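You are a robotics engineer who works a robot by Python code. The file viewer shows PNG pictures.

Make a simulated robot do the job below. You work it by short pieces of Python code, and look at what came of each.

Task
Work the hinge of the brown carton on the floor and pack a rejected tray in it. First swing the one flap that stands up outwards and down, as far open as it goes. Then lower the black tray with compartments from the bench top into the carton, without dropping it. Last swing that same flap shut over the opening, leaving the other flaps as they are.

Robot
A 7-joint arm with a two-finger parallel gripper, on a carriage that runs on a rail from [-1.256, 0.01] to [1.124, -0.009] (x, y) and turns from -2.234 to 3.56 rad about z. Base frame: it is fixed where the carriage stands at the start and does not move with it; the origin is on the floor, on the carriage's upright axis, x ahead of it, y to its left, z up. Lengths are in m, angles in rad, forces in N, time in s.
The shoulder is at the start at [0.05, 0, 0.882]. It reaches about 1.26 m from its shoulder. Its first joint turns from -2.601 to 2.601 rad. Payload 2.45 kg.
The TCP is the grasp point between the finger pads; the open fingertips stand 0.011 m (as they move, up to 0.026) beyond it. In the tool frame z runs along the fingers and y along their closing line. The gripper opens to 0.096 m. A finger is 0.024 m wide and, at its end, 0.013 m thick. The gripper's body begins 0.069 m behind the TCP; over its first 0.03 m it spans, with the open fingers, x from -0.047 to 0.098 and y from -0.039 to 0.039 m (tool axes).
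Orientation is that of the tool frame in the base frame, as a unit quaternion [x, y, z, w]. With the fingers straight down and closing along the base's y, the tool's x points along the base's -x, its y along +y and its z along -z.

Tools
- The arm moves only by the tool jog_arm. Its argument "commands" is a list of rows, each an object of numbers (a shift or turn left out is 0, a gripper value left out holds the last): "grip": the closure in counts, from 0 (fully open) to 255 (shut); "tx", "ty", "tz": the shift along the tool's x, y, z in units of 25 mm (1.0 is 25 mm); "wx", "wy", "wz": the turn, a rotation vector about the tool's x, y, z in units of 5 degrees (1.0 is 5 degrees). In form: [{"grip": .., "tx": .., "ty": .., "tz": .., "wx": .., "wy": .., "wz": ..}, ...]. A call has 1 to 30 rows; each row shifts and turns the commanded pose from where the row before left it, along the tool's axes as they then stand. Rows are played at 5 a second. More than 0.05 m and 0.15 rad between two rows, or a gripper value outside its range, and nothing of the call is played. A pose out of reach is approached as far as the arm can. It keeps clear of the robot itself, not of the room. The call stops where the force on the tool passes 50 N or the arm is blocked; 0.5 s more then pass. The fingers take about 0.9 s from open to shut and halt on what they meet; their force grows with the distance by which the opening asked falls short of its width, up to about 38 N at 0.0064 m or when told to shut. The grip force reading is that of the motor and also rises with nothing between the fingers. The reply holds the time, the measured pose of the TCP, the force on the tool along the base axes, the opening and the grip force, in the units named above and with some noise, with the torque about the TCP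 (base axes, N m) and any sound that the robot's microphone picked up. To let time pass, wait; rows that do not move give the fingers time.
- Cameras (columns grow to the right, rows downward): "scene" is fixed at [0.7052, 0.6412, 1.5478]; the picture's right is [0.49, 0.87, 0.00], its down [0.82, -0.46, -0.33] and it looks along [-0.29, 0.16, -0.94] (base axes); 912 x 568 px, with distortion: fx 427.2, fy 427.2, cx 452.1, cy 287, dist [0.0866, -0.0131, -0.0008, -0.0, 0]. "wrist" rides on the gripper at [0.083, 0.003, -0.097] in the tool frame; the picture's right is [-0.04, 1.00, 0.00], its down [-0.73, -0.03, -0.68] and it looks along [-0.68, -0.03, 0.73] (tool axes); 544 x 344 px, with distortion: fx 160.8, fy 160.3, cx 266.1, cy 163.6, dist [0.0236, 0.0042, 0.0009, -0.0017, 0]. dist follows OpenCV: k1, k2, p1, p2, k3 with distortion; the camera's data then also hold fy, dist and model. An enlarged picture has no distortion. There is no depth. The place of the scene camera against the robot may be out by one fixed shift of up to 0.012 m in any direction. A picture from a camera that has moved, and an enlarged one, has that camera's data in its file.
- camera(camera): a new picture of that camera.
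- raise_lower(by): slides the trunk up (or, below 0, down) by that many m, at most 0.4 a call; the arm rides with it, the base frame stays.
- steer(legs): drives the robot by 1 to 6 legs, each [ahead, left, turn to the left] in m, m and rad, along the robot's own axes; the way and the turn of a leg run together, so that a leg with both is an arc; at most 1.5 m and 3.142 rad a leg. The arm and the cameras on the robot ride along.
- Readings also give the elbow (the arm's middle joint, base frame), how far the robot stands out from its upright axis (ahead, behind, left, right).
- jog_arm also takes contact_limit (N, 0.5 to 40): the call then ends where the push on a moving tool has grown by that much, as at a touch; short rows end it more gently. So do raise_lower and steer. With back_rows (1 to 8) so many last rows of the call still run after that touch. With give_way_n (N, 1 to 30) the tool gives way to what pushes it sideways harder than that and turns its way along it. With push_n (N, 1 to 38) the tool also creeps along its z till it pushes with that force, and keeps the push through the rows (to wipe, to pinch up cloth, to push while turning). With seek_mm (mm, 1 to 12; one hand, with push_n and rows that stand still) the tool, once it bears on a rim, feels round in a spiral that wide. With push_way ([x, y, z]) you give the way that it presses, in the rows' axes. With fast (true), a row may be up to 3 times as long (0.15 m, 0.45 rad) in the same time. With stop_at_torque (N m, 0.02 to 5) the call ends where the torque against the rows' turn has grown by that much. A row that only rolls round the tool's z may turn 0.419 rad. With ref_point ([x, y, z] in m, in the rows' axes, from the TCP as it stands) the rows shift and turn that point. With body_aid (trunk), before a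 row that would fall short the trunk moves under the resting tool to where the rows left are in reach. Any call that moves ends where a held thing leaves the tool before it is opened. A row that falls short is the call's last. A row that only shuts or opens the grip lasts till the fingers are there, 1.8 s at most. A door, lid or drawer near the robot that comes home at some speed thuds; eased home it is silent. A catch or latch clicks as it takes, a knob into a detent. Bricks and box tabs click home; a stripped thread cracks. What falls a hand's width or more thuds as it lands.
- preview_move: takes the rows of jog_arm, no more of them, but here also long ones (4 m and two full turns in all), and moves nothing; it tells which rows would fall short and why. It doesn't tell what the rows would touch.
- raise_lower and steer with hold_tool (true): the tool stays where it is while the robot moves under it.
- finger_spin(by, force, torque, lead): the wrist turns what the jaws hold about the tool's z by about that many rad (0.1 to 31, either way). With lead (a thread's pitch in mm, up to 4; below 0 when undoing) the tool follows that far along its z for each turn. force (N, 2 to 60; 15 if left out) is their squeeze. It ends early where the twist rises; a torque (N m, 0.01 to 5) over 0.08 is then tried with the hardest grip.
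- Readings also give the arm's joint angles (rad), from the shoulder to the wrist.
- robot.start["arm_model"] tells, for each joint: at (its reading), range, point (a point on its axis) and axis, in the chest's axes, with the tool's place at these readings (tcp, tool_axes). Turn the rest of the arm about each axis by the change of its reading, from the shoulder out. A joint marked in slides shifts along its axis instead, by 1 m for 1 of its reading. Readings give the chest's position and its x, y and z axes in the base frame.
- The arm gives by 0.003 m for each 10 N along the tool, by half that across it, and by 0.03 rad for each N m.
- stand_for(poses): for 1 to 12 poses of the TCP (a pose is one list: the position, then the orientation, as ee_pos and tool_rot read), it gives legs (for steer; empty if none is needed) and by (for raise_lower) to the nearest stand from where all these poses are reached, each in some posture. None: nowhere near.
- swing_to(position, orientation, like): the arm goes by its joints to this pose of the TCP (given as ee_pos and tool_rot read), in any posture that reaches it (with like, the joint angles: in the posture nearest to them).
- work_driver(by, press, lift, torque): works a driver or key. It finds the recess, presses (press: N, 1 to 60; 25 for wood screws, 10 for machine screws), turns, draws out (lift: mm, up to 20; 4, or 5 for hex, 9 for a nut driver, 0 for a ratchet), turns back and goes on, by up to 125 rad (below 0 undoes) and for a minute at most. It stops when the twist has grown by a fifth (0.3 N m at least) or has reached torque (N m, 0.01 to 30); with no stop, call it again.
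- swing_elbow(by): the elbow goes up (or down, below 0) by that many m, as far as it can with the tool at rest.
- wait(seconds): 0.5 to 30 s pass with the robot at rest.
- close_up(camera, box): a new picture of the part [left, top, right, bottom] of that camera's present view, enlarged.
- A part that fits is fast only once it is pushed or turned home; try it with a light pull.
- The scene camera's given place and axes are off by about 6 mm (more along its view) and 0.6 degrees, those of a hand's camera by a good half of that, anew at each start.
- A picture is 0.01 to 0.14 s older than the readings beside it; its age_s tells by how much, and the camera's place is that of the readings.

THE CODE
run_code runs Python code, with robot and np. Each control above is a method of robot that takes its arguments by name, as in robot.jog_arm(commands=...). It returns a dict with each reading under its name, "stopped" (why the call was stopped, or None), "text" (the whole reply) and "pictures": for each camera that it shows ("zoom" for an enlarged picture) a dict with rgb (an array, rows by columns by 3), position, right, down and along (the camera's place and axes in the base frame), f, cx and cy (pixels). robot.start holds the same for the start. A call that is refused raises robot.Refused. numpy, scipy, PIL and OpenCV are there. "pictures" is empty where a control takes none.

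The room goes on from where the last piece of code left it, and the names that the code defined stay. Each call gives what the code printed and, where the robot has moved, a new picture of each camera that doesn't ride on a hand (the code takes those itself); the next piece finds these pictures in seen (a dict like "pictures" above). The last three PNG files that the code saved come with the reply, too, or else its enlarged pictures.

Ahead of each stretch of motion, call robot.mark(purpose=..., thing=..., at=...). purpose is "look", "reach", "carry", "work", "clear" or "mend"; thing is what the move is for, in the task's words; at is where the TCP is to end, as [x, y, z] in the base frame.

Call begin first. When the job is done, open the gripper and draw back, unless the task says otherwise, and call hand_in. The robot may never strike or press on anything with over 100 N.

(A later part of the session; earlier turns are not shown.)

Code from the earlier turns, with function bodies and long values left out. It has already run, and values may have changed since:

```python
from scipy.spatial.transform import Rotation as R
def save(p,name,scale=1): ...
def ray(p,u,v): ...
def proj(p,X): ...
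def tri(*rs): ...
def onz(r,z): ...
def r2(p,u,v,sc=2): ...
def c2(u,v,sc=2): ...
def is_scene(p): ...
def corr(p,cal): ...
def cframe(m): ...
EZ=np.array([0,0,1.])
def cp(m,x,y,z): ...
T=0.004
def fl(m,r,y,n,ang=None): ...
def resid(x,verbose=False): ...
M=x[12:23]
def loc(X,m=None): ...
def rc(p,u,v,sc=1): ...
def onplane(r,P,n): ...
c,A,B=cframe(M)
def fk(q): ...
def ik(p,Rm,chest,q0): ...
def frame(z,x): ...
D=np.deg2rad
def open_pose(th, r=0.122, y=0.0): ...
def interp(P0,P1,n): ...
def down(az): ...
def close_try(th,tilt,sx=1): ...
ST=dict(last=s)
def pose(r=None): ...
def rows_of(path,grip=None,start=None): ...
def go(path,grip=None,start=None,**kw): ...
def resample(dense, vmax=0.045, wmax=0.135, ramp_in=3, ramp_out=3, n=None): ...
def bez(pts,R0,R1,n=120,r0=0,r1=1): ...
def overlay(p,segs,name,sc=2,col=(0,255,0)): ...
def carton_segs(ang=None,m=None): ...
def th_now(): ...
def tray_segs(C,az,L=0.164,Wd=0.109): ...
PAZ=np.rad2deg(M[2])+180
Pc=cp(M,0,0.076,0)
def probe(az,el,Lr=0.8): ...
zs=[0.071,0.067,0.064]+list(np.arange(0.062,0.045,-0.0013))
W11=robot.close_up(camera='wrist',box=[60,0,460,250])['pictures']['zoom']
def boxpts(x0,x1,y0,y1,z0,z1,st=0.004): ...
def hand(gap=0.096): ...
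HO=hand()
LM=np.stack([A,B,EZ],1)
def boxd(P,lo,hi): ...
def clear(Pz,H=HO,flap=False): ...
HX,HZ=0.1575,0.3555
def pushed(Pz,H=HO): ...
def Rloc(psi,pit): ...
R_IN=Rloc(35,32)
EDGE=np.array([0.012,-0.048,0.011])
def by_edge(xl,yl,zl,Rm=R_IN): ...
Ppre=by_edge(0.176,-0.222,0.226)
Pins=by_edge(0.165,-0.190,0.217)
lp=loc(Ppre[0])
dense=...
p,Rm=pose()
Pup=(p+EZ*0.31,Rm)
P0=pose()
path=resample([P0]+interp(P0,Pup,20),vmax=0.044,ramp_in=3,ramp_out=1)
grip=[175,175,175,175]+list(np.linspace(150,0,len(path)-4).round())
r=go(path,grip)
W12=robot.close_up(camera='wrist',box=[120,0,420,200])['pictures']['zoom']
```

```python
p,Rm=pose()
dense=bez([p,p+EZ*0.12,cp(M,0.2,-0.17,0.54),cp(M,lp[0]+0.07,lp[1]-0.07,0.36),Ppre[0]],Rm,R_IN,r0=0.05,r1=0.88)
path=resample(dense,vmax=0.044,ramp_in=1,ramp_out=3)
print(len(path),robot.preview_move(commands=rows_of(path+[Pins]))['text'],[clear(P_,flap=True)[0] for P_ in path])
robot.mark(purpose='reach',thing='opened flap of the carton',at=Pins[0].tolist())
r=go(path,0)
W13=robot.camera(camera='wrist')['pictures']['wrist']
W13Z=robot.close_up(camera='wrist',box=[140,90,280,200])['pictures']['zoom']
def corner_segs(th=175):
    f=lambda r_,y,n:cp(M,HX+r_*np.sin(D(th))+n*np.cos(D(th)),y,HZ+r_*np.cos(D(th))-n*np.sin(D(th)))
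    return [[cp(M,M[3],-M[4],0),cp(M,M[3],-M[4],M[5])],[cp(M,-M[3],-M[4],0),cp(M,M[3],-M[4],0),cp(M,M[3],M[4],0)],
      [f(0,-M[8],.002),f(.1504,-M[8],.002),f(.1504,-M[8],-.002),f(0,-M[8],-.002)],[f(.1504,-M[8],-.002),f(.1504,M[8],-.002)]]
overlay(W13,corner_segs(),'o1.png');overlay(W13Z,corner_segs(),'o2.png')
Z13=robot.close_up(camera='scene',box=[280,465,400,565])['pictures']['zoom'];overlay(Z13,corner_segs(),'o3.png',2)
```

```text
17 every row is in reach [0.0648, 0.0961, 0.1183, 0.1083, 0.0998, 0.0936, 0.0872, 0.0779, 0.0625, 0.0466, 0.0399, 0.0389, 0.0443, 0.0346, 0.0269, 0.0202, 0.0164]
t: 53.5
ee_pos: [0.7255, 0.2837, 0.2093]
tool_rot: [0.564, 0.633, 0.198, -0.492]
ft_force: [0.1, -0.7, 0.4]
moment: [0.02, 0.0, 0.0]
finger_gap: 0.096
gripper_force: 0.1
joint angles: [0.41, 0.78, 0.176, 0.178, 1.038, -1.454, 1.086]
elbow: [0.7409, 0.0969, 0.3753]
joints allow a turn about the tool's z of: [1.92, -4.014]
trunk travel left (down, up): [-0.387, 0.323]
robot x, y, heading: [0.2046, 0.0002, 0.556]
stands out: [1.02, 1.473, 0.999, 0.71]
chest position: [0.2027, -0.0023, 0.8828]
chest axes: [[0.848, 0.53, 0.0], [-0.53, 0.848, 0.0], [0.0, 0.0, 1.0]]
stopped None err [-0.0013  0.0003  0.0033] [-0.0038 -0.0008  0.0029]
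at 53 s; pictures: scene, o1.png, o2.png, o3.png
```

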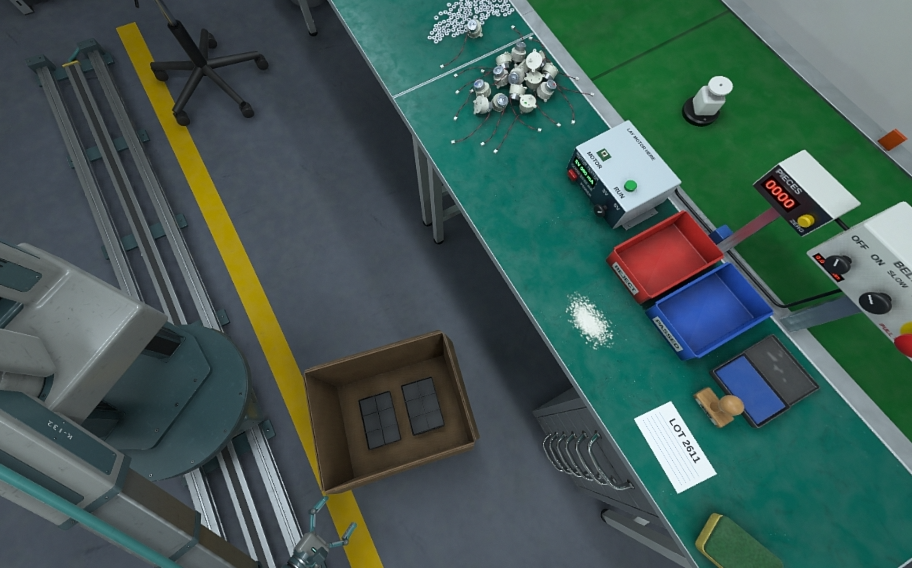

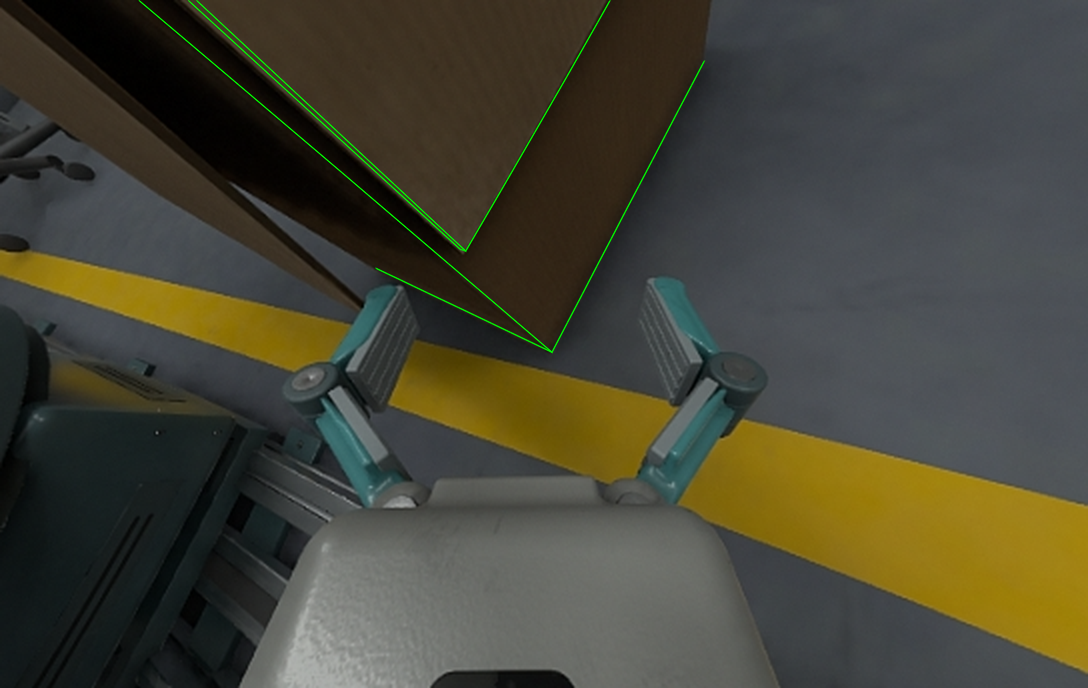

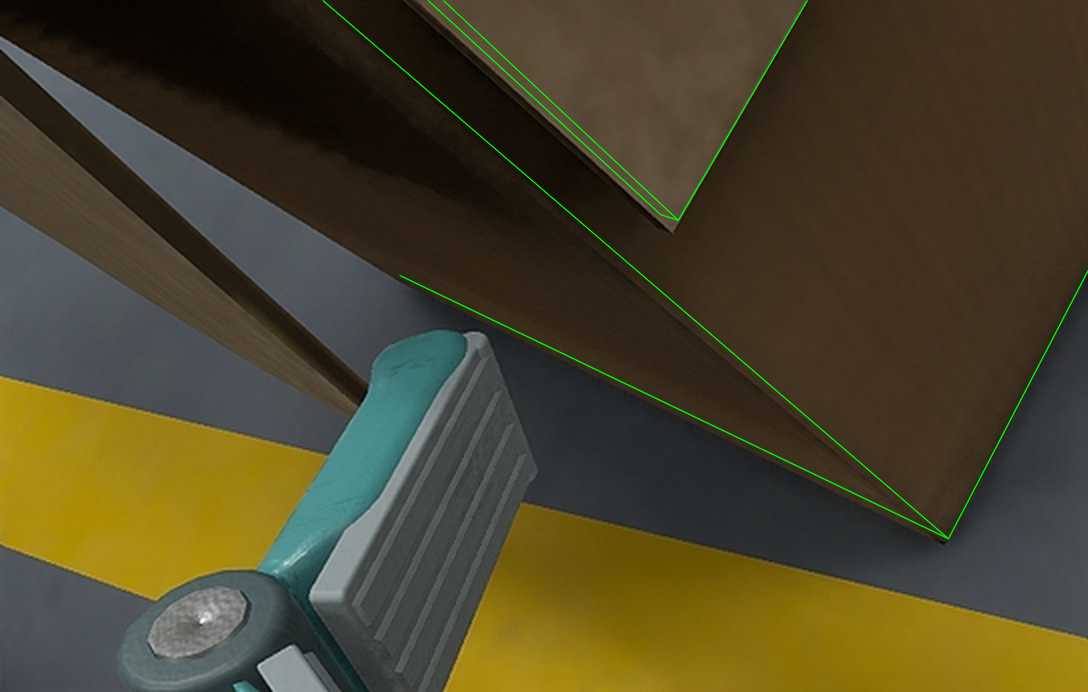

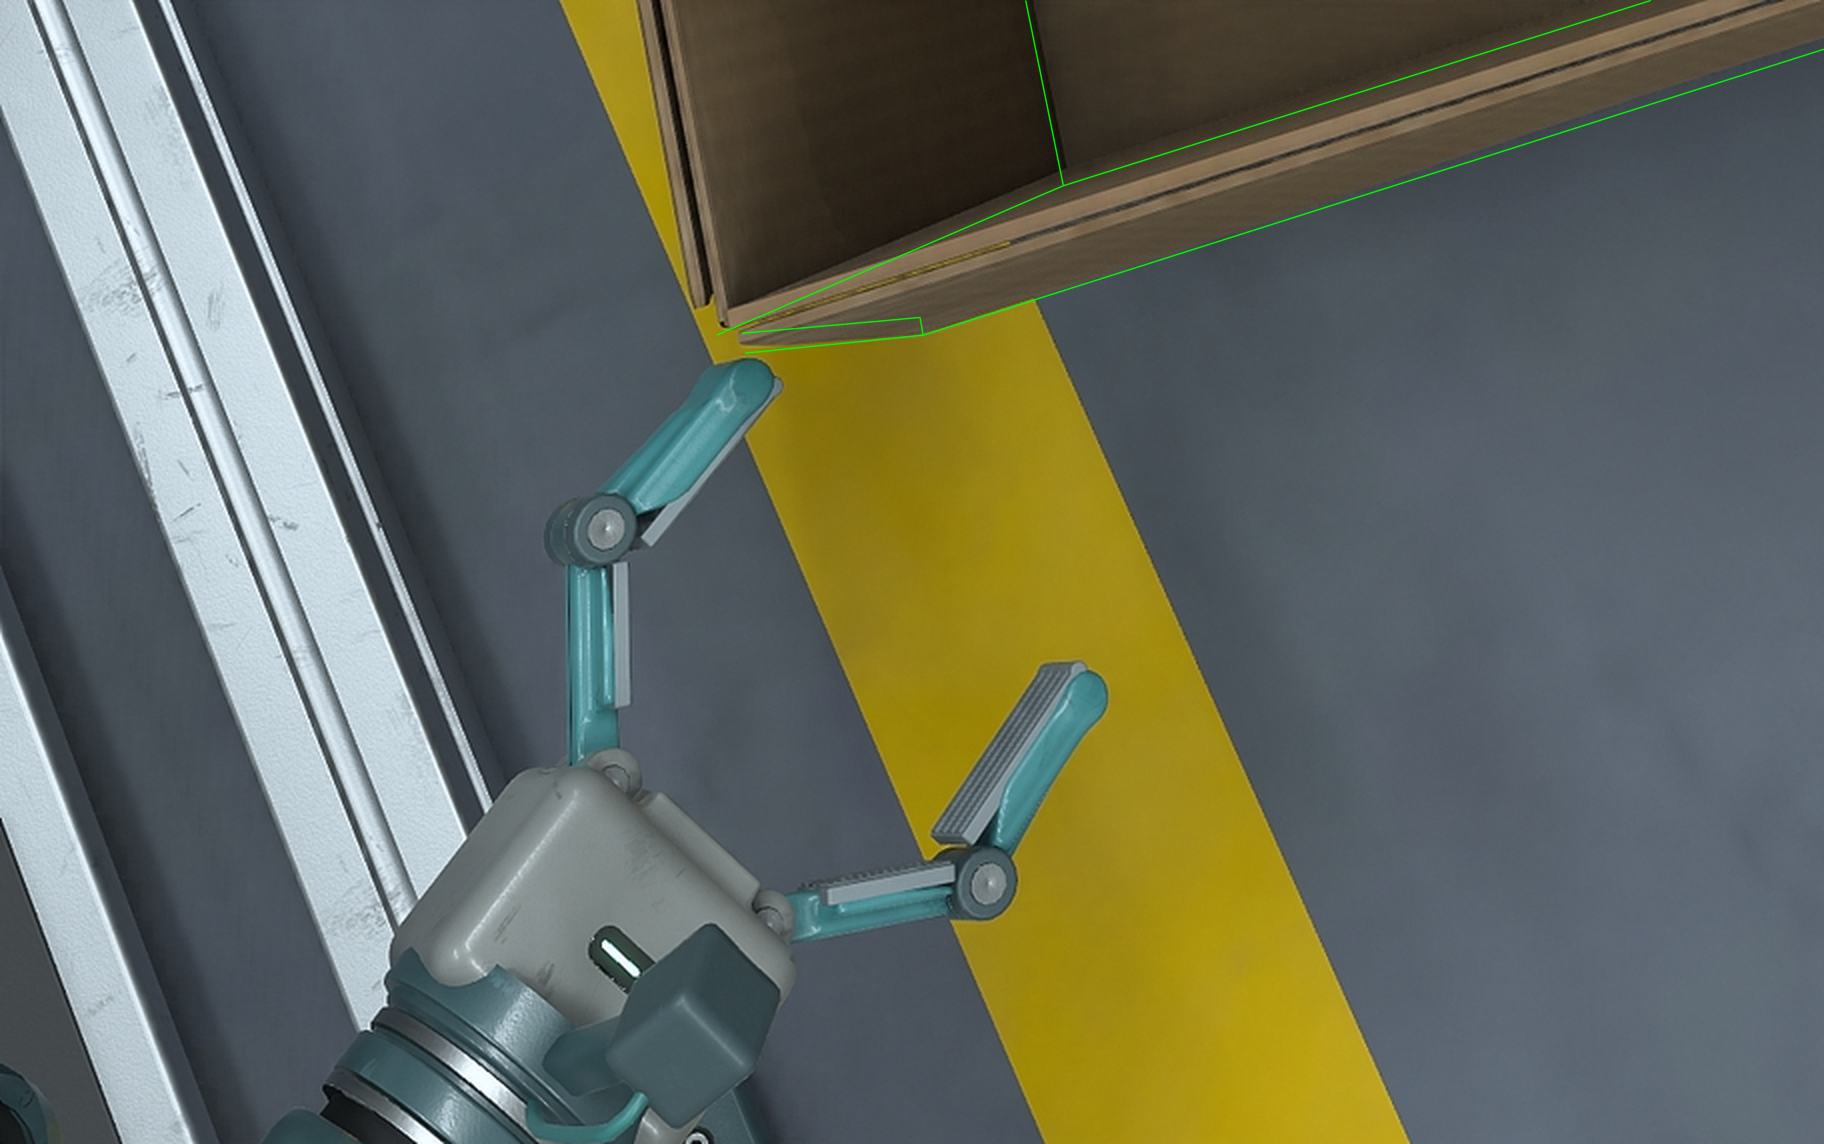

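```python
p,Rm=pose()
Fc=tri(rc(Z13,920,334,2),rc(W13Z,672,233,2));print('flap outer corner',loc(Fc[0]),Fc[1])
Pd=tri(rc(Z13,782,385,2),rc(W13Z,482,333,2));print('pad corner',loc(Pd[0]),Pd[1],'model',loc(p+Rm@EDGE),'tool',Rm.T@(Pd[0]-p))
K1=tri(rc(Z13,605,528,2),rc(W13Z,197,622,2));print('pin1 tool',Rm.T@(K1[0]-p),K1[1], loc(K1[0])-loc(p+Rm@[0.0138,-0.061,-0.0353]))
K2=tri(rc(Z13,988,884,2),rc(W13,738,367,2));print('pin2 tool',Rm.T@(K2[0]-p),K2[1], loc(K2[0])-loc(p+Rm@[0.0138,0.061,-0.0353]))
print('flap back corner',loc(onplane(rc(W13Z,659,228,2),Fc[0],B)))
for uv in [(729,310),(730,325),(720,324),(739,330),(741,343)]: print('top',uv,loc(onz(rc(Z13,*uv,2),0.354)))
print('floor corner',loc(onz(rc(W13Z,946,545,2),0.0)))
for nm,uv in {'pad tip':(782,385),'ball far':(765,365),'ball back':(748,358),'ball centre':(748,382),'pad root':(652,545)}.items():
    print(nm,Rm.T@(onplane(rc(Z13,*uv,2),p+Rm[:,0]*0.011,Rm[:,0])-p))
WZ=robot.close_up(camera='wrist',box=[170,80,260,150])['pictures']['zoom']
im=(np.clip(WZ['rgb']/255*2.5,0,1)**0.7*255).astype(np.uint8);WZ2=dict(WZ,rgb=im);overlay(WZ2,corner_segs(),'o1.png')
```

```text
flap outer corner [ 0.1721 -0.1946  0.2045] [0.0006, 0.0006]
pad corner [ 0.1729 -0.2227  0.226 ] [0.0005, 0.0005] model [ 0.1747 -0.222   0.2292] tool [ 0.0089 -0.0488  0.013 ]
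pin1 tool [ 0.0104 -0.0612 -0.0343] [0.0009, 0.0009] [-0.0007 -0.0013 -0.0032]
pin2 tool [ 0.0096  0.0623 -0.0337] [0.0005, 0.0005] [ 0.0001 -0.0005 -0.0047]
flap back corner [ 0.1675 -0.1946  0.2031]
top (729, 310) [ 0.1504 -0.1953  0.354 ]
top (730, 325) [ 0.1534 -0.1957  0.354 ]
top (720, 324) [ 0.1526 -0.1977  0.354 ]
top (739, 330) [ 0.1549 -0.194   0.354 ]
top (741, 343) [ 0.1575 -0.1941  0.354 ]
floor corner [ 0.1548 -0.2012  0.    ]
pad tip [ 0.011  -0.0488  0.0128]
ball far [ 0.011  -0.0549  0.0135]
ball back [ 0.011  -0.0592  0.0121]
ball centre [ 0.011  -0.0556  0.0084]
pad root [ 0.011  -0.0498 -0.0297]
at 53 s; pictures: o1.png
```

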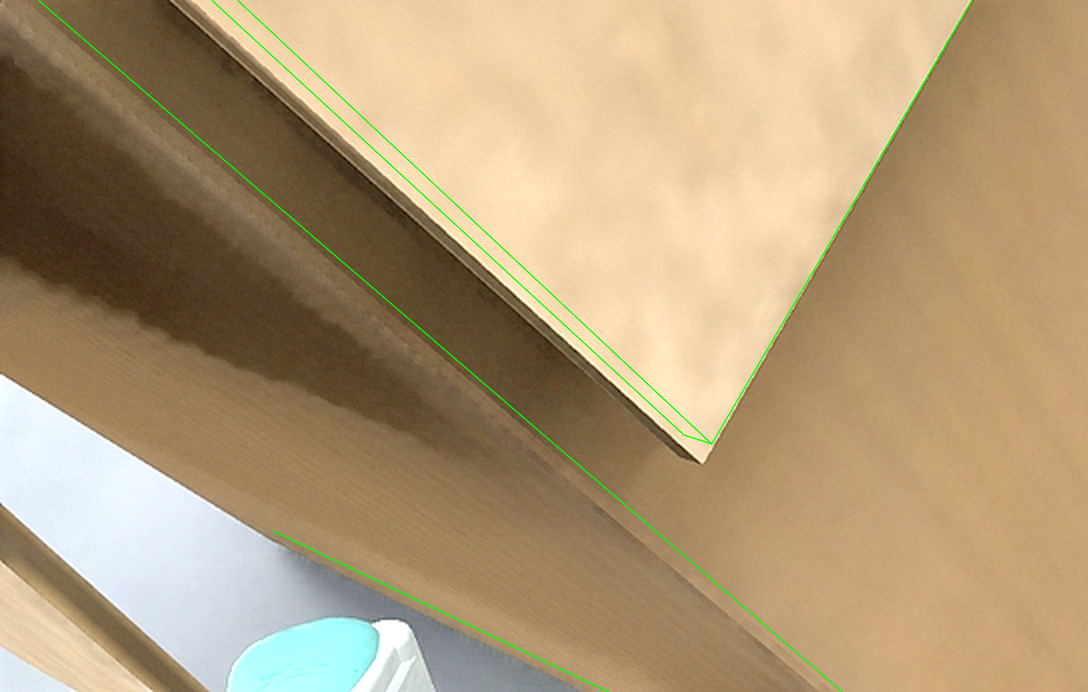

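```python
def edge_now():
    p,Rm=pose();return loc(p+Rm@EDGE)
OFF=np.array([0.1729,-0.2227,0.226])-edge_now();print(OFF)
e0=edge_now()+OFF
pts=[(0.1705,-0.2195,0.2235),(0.168,-0.216,0.221),(0.1662,-0.212,0.219),(0.1654,-0.2075,0.2172),(0.1653,-0.203,0.216),(0.1653,-0.1995,0.2155),(0.1653,-0.197,0.2152),(0.1653,-0.195,0.215),(0.1653,-0.193,0.215),(0.1653,-0.191,0.215),(0.1653,-0.1895,0.215)]
Rcur=pose()[1]
path=[by_edge(*(np.array(q_)-OFF),Rcur) for q_ in pts]
r=go(path,0,contact_limit=2.5)
print(edge_now()+OFF)
WZ=robot.close_up(camera='wrist',box=[150,100,260,190])['pictures']['zoom']
im=(np.clip(WZ['rgb']/255*1.6,0,1)**0.75*255).astype(np.uint8);WZ2=dict(WZ,rgb=im);overlay(WZ2,corner_segs(),'o1.png')
Z14=robot.close_up(camera='scene',box=[280,465,400,565])['pictures']['zoom'];overlay(Z14,corner_segs(),'o3.png',2)
```

```text
[-0.0018 -0.0007 -0.0032]
t: 56.0
ee_pos: [0.7262, 0.3123, 0.1967]
tool_rot: [0.564, 0.633, 0.197, -0.492]
ft_force: [-0.8, -0.4, 0.4]
moment: [-0.01, -0.01, -0.01]
finger_gap: 0.096
gripper_force: 0.1
joint angles: [0.361, 0.775, 0.182, 0.185, 1.072, -1.421, 1.098]
elbow: [0.7425, 0.1255, 0.3621]
joints allow a turn about the tool's z of: [1.92, -4.014]
trunk travel left (down, up): [-0.387, 0.323]
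robot x, y, heading: [0.2046, 0.0002, 0.556]
stands out: [1.02, 1.473, 0.999, 0.71]
chest position: [0.2027, -0.0023, 0.8828]
chest axes: [[0.848, 0.53, 0.0], [-0.53, 0.848, 0.0], [0.0, 0.0, 1.0]]
stopped in row 10: the force on the tool changed by as much as was asked; the commanded pose now lies on the row's line, as far along as the tool got
stopped stopped in row 10: the force on the tool changed by as much as was asked; the commanded pose now lies on the row's line, as far along as the tool got err [ 0.0004 -0.0055 -0.0016] [-0.0013  0.0011  0.001 ]
[ 0.167  -0.1947  0.2135]
at 56 s; pictures: scene, o1.png, o3.png
```

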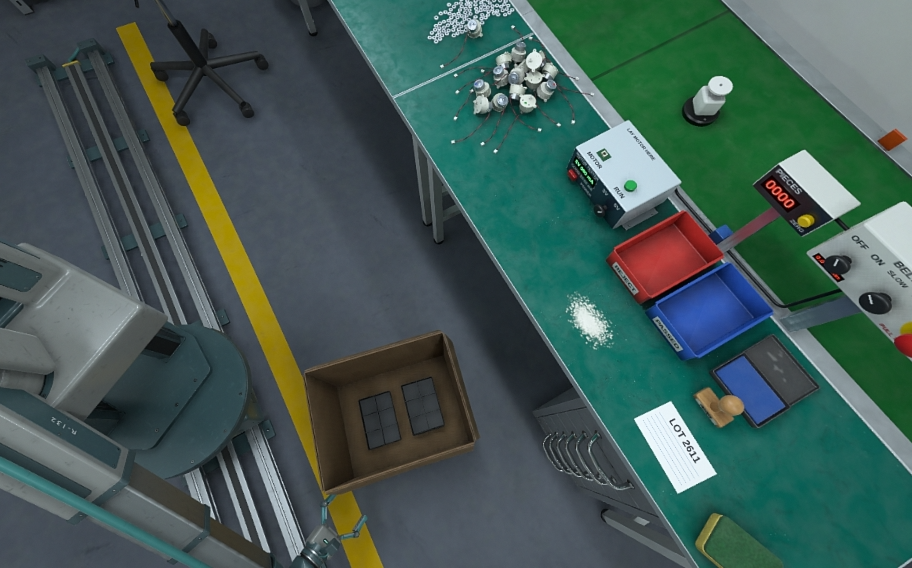

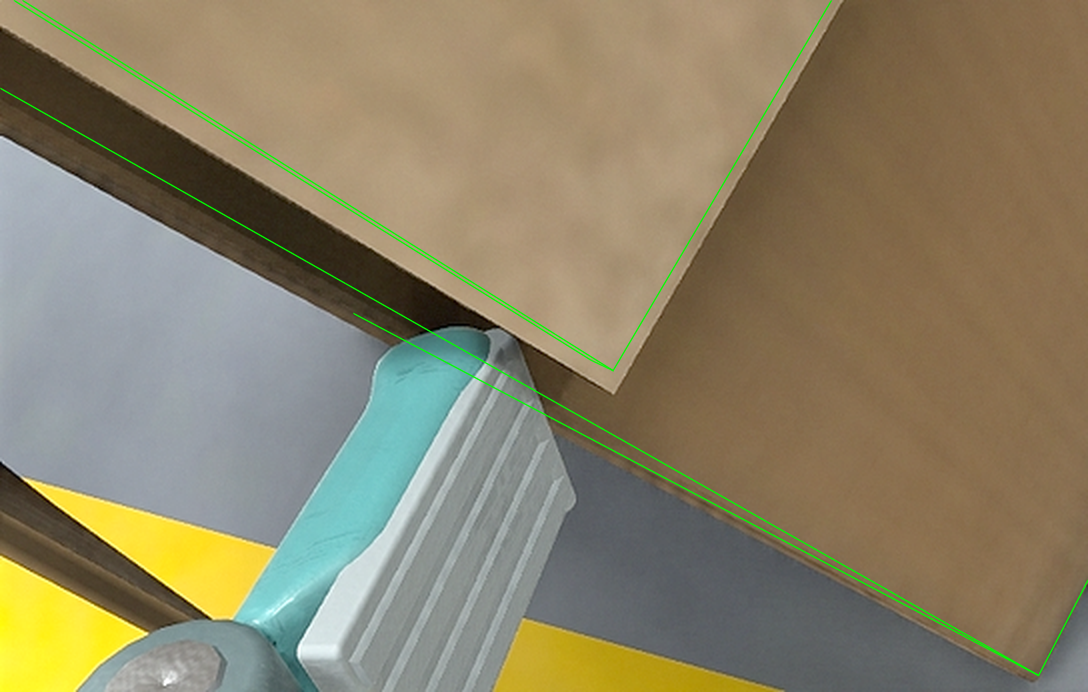

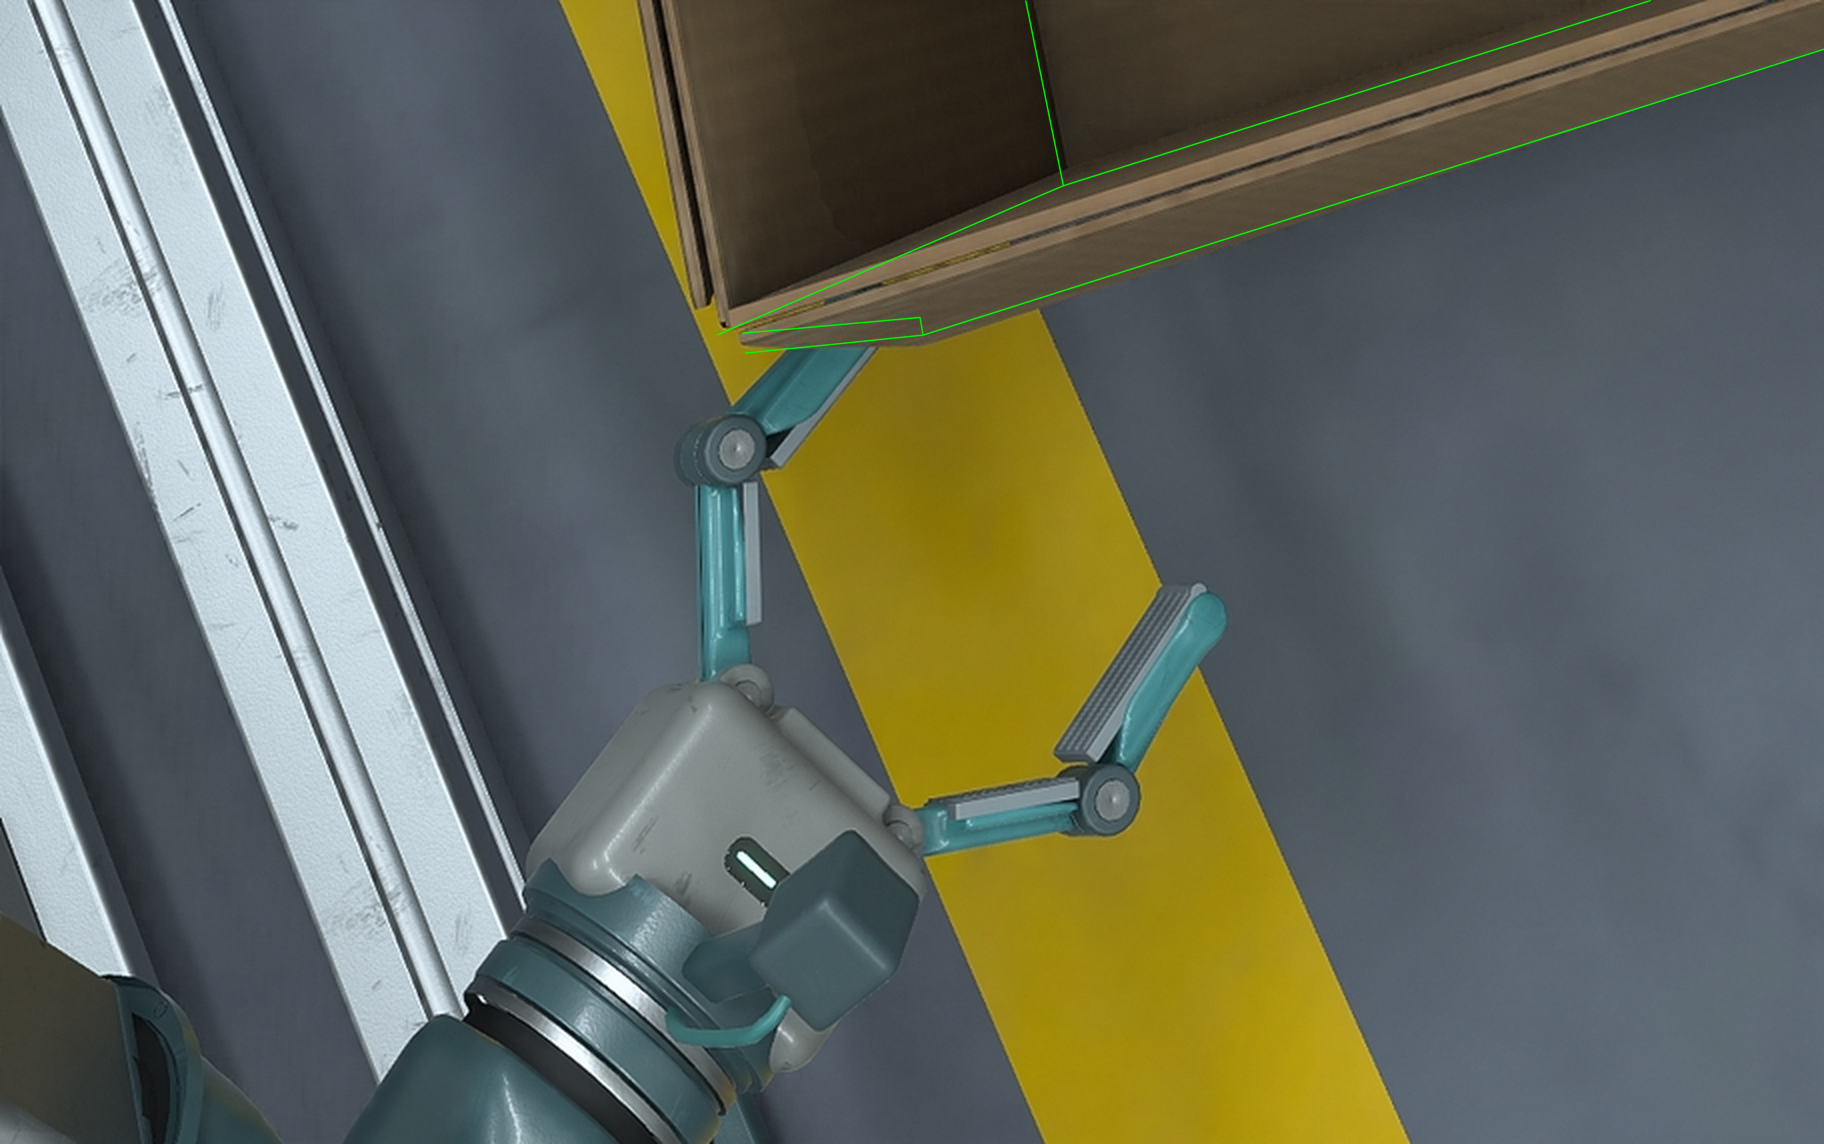

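```python
robot.mark(purpose='work',thing='opened flap of the carton',at=cp(M,0.08,-0.12,0.385).tolist())
Rcur=pose()[1]
def arc(th,r_,y): return np.array([HX+r_*np.sin(D(th)),y,HZ+r_*np.cos(D(th))])
pts=[(0.1663,-0.1928,0.2143),(0.1662,-0.1908,0.215),(0.1675,-0.1902,0.2152)]+[arc(t,0.1405,-0.1902) for t in (174.5,172.5,170.5,168.5,166.5,164.5,162.5,160.5,158.5,157)]
path=[by_edge(*(np.array(q_)-OFF),Rcur) for q_ in pts]
r=go(path,0,contact_limit=4)
print(edge_now()+OFF)
WZ=robot.close_up(camera='wrist',box=[150,100,260,190])['pictures']['zoom']
im=(np.clip(WZ['rgb']/255*1.6,0,1)**0.75*255).astype(np.uint8);WZ2=dict(WZ,rgb=im);overlay(WZ2,corner_segs(155),'o1.png')
Z15=robot.close_up(camera='scene',box=[280,465,400,565])['pictures']['zoom'];overlay(Z15,corner_segs(155),'o3.png',1)
```

```text
t: 59.1
ee_pos: [0.7705, 0.3072, 0.2097]
tool_rot: [0.564, 0.633, 0.197, -0.492]
ft_force: [0.0, -1.4, 0.2]
moment: [-0.01, -0.01, 0.05]
finger_gap: 0.096
gripper_force: 0.3
joint angles: [0.386, 0.82, 0.194, 0.195, 1.051, -1.459, 1.131]
elbow: [0.7837, 0.1211, 0.3701]
joints allow a turn about the tool's z of: [1.745, -4.014]
trunk travel left (down, up): [-0.387, 0.323]
robot x, y, heading: [0.2046, 0.0002, 0.556]
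stands out: [1.02, 1.473, 0.999, 0.71]
chest position: [0.2027, -0.0023, 0.8828]
chest axes: [[0.848, 0.53, 0.0], [-0.53, 0.848, 0.0], [0.0, 0.0, 1.0]]
stopped None err [-0.0009  0.001   0.0003] [0. 0. 0.]
[ 0.2113 -0.1895  0.2265]
at 59 s; pictures: scene, o1.png, o3.png
```

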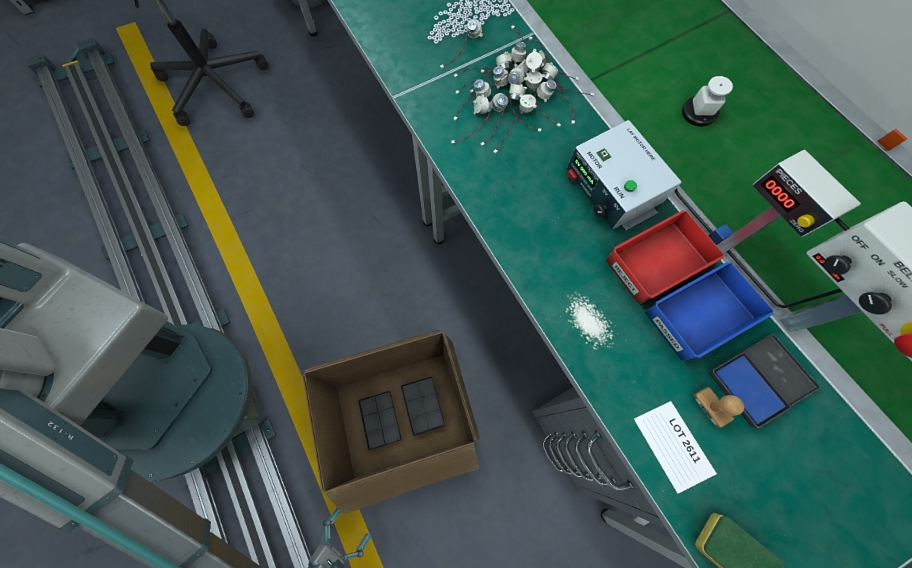

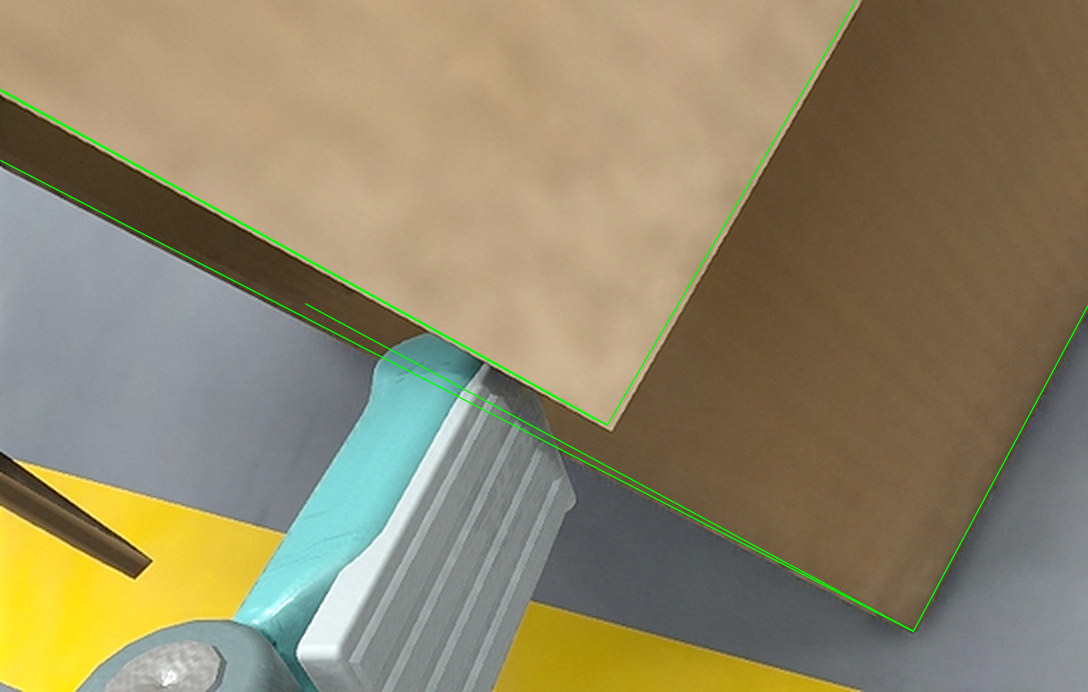

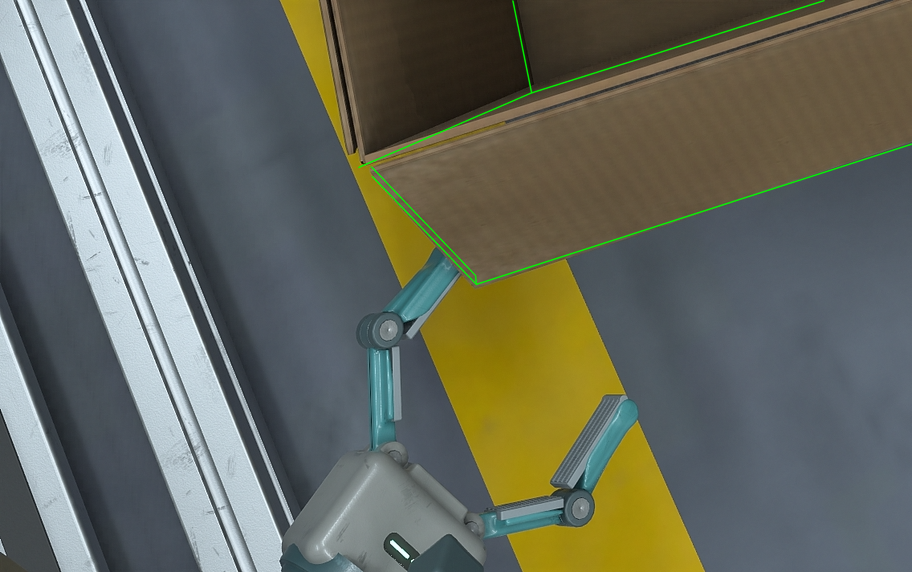

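```python
def ss(u):
    u=np.clip(u,0,1);return u*u*(3-2*u)
az_=D(40);el_=D(55)
zE=np.array([-np.sin(az_)*np.cos(el_),np.cos(az_)*np.cos(el_),-np.sin(el_)]);yE=np.array([np.cos(az_),np.sin(az_),0]);xE=np.cross(yE,zE)
R_END=frame(LM@zE,LM@xE)@R.from_rotvec([0,0,D(-14)]).as_matrix()
print('tool y in carton axes',LM.T@R_END[:,1],np.rad2deg(R.from_matrix(R_IN.T@R_END).magnitude()))
Rcur=pose()[1]
rvE=R.from_matrix(Rcur.T@R_END).as_rotvec()
def shut_pose(al):
    u=ss((50-al)/115)
    Rm=Rcur@R.from_rotvec(rvE*u).as_matrix()
    r_=0.124-0.009*ss((163-al)/50)+0.006*ss((30-al)/90)
    y=-0.172+0.04*ss((25-al)/80)
    return by_edge(*arc(al,r_,y),Rm)
print('now',pushed(pose()),edge_now())
for al in list(range(162,-80,-12))+[-80,-82,-84,-86]:
    P_=shut_pose(al);print(al,loc(P_[0]),pushed(P_),clear(P_))
print(robot.preview_move(commands=rows_of([shut_pose(a) for a in np.linspace(162,-85,28)]))['text'])
```

```text
tool y in carton axes [0.6159 0.7755 0.1388] 44.599384457895304
now [(95.2, 'cam'), (153.6, 'f1')] [ 0.213  -0.1888  0.2297]
162 [ 0.2414 -0.1626  0.2176] [(88.1, 'cam'), (121.5, 'body')] (0.0308, 'f1', '+xw')
150 [ 0.2644 -0.1626  0.2294] [(85.4, 'cam'), (138.9, 'f1')] (0.0537, 'f1', '+xw')
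138 [ 0.2831 -0.1626  0.2467] [(127.0, 'f1')] (0.0725, 'f1', '+xw')
126 [ 0.2974 -0.1626  0.267 ] [(115.5, 'f1')] (0.0868, 'f1', '+xw')
114 [ 0.3082 -0.1626  0.2887] [(104.5, 'f1')] (0.0976, 'f1', '+xw')
102 [ 0.3156 -0.1626  0.3116] [(93.9, 'f1')] (0.105, 'f1', '+xw')
90 [ 0.3181 -0.1626  0.3355] [(82.7, 'f1')] (0.1075, 'f1', '+xw')
78 [ 0.3156 -0.1626  0.3594] [(71.1, 'f1')] (0.1053, 'f1', '+xw')
66 [ 0.3082 -0.1626  0.3823] [(59.7, 'f1')] (0.1022, 'f1', '+xw')
54 [ 0.2961 -0.1626  0.4031] [(48.0, 'f1')] (0.0996, 'f1', '+xw')
42 [ 0.2802 -0.1624  0.4214] [(35.6, 'f1')] (0.098, 'f1', '+xw')
30 [ 0.2613 -0.1613  0.4375] [(23.4, 'f1'), (64.1, 'f2')] (0.0974, 'f1', '+xw')
18 [ 0.2401 -0.1586  0.4508] [(11.6, 'f1'), (50.9, 'f2')] (0.0976, 'f1', '+xw')
6 [ 0.217  -0.1513  0.4607] [(-0.1, 'f1'), (9.3, 'k1')] (0.0981, 'f1', '+xw')
-6 [ 0.1924 -0.1409  0.4664] [(-11.7, 'f1'), (-4.6, 'k1')] (0.0979, 'f1', '+xw')
-18 [ 0.1673 -0.1293  0.467 ] [(-23.2, 'f1'), (-14.9, 'l1')] (0.0968, 'f1', '+xw')
-30 [ 0.1428 -0.1182  0.462 ] [(-34.7, 'f1'), (-25.1, 'l1')] (0.0925, 'f1', '-yw')
-42 [ 0.1205 -0.1097  0.4512] [(-46.2, 'f1'), (-35.3, 'l1')] (0.083, 'f1', '-yw')
-54 [ 0.1021 -0.1055  0.4349] [(-59.2, 'f1'), (-45.6, 'l1')] (0.0694, 'f1', '-yw')
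-66 [ 0.0889 -0.105   0.4137] [(-72.6, 'f1'), (-57.1, 'l1')] (0.0538, 'f1', '-yw')
-78 [ 0.0811 -0.105   0.3897] [(-85.8, 'f1'), (-70.0, 'l1')] (0.0382, 'f2', '+xw')
-80 [ 0.0803 -0.105   0.3855] [(-88.0, 'f1'), (-72.2, 'l1')] (0.0361, 'f2', '+xw')
-82 [ 0.0797 -0.105   0.3813] [(-90.2, 'f1'), (-74.5, 'l1')] (0.0342, 'f2', '+xw')
-84 [ 0.0791 -0.105   0.3771] [(-92.3, 'f1'), (-76.7, 'f2')] (0.0314, 'k1', '-yw')
-86 [ 0.0788 -0.105   0.3729] [(-94.5, 'f1'), (-81.9, 'f2')] (0.028, 'k1', '-yw')
every row is in reach
at 59 s; pictures: scene
```

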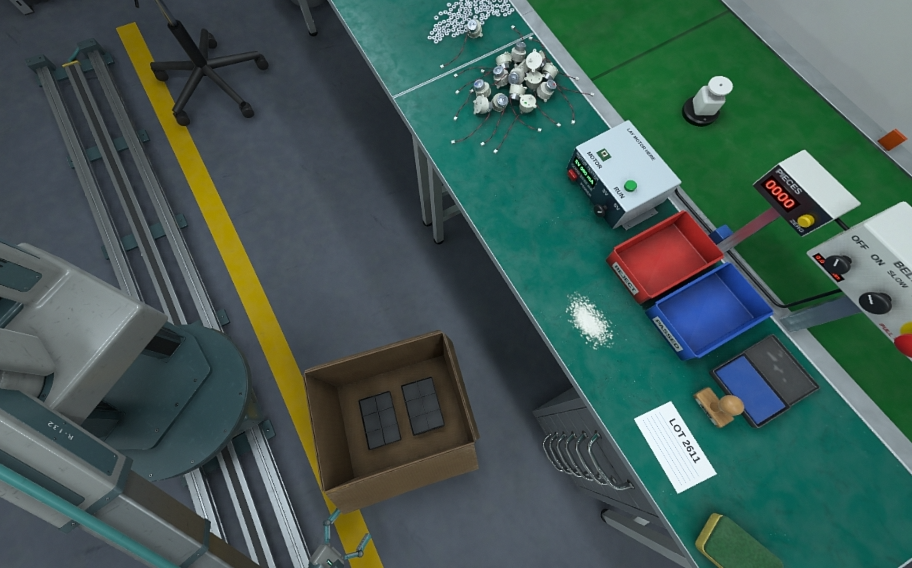

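```python
P0=pose()
path=interp(P0,shut_pose(164.5),3)
v=np.minimum(1,np.minimum((np.arange(27)+1)/3,(27-np.arange(27))/4));als=164.5-np.cumsum(v)/v.sum()*(164.5+70)
path+=[shut_pose(a) for a in als]
print(pushed(path[2],{'f1':HO['f1']}),robot.preview_move(commands=rows_of(path))['text'])
robot.mark(purpose='work',thing='opened flap of the carton',at=shut_pose(-82)[0].tolist())
r=go(path,0)
print(pushed(pose()))
ta=pushed(pose())[0][0]
W16=robot.camera(camera='wrist')['pictures']['wrist'];overlay(W16,carton_segs(D(ta)),'o1.png')
Z16=robot.close_up(camera='scene',box=[250,310,510,530])['pictures']['zoom'];overlay(Z16,carton_segs(D(ta)),'o2.png',1)
```

```text
[(153.7, 'f1')] every row is in reach
t: 65.4
ee_pos: [0.6186, 0.4187, 0.4058]
tool_rot: [0.4, 0.866, 0.19, -0.232]
ft_force: [0.6, -0.3, -0.5]
moment: [0.0, 0.04, 0.01]
finger_gap: 0.096
gripper_force: 0.0
joint angles: [-0.023, 1.044, 0.066, 0.068, 0.702, -1.075, 1.091]
elbow: [0.6007, 0.2607, 0.6326]
joints allow a turn about the tool's z of: [1.92, -4.014]
trunk travel left (down, up): [-0.387, 0.323]
robot x, y, heading: [0.2046, 0.0002, 0.556]
stands out: [1.02, 1.473, 0.999, 0.71]
chest position: [0.2027, -0.0023, 0.8828]
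chest axes: [[0.848, 0.53, 0.0], [-0.53, 0.848, 0.0], [0.0, 0.0, 1.0]]
stopped None err [-0.0009 -0.0008 -0.0001] [ 0.0008 -0.0055 -0.0056]
[(-77.3, 'f1'), (-61.7, 'l1')]
at 65 s; pictures: scene, o1.png, o2.png
```

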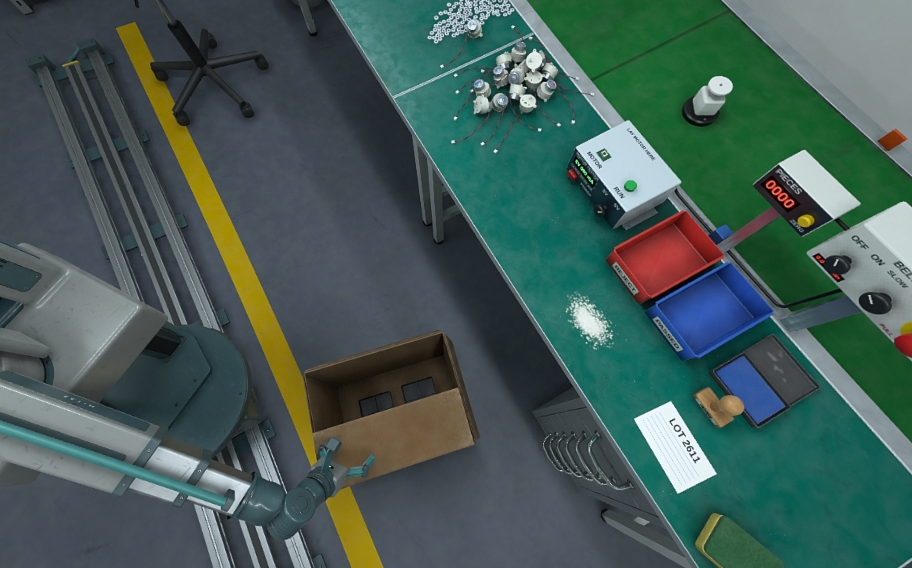

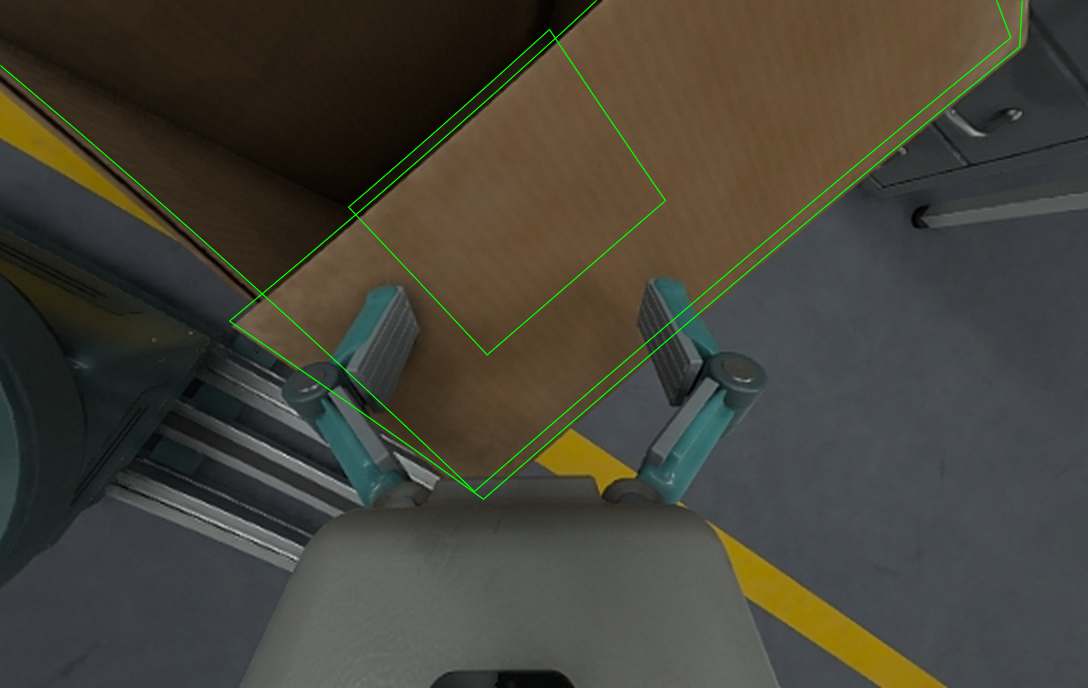

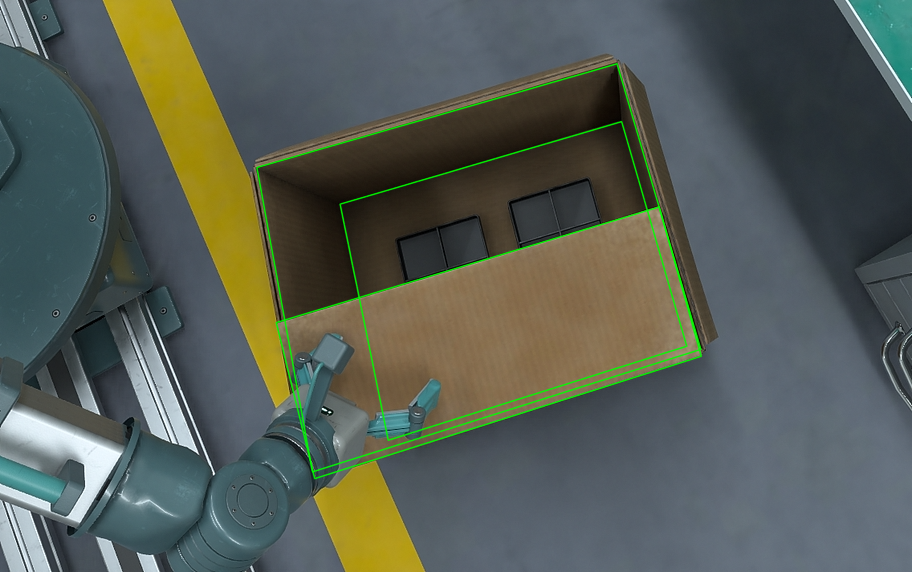

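```python
X=tri(rc(W16,238,322,2),rc(Z16,277,322));print('tip corner before',loc(X[0]),X[1])
r=go([shut_pose(a) for a in [-71.5,-73.5,-75.5,-77,-78.2]+list(np.arange(-79,-83.6,-0.6))],0,contact_limit=2.0)
print(pushed(pose()))
W17=robot.close_up(camera='wrist',box=[70,90,250,240])['pictures']['zoom'];overlay(W17,carton_segs(D(-90))[::2],'o1.png')
Z17=robot.close_up(camera='scene',box=[280,320,500,510])['pictures']['zoom'];overlay(Z17,carton_segs(D(-90))[::2],'o2.png',2)
```

```text
tip corner before [ 0.0102 -0.1938  0.3845] [0.0006, 0.0006]
t: 68.4
ee_pos: [0.6144, 0.4218, 0.382]
tool_rot: [0.4, 0.865, 0.188, -0.236]
ft_force: [1.2, -0.3, 1.2]
moment: [-0.01, 0.03, 0.0]
finger_gap: 0.096
gripper_force: 0.0
joint angles: [-0.03, 1.009, 0.072, 0.073, 0.721, -1.052, 1.072]
elbow: [0.6029, 0.2619, 0.6106]
joints allow a turn about the tool's z of: [1.92, -4.014]
trunk travel left (down, up): [-0.387, 0.323]
robot x, y, heading: [0.2046, 0.0002, 0.556]
stands out: [1.02, 1.473, 0.999, 0.71]
chest position: [0.2027, -0.0023, 0.8828]
chest axes: [[0.848, 0.53, 0.0], [-0.53, 0.848, 0.0], [0.0, 0.0, 1.0]]
stopped in row 12: the force on the tool changed by as much as was asked; the commanded pose now lies on the row's line, as far along as the tool got
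stopped stopped in row 12: the force on the tool changed by as much as was asked; the commanded pose now lies on the row's line, as far along as the tool got err [0.0012 0.0009 0.0032] [ 0.0009  0.0035 -0.0039]
[(-89.8, 'f1'), (-74.0, 'l1')]
at 68 s; pictures: scene, o1.png, o2.png
```

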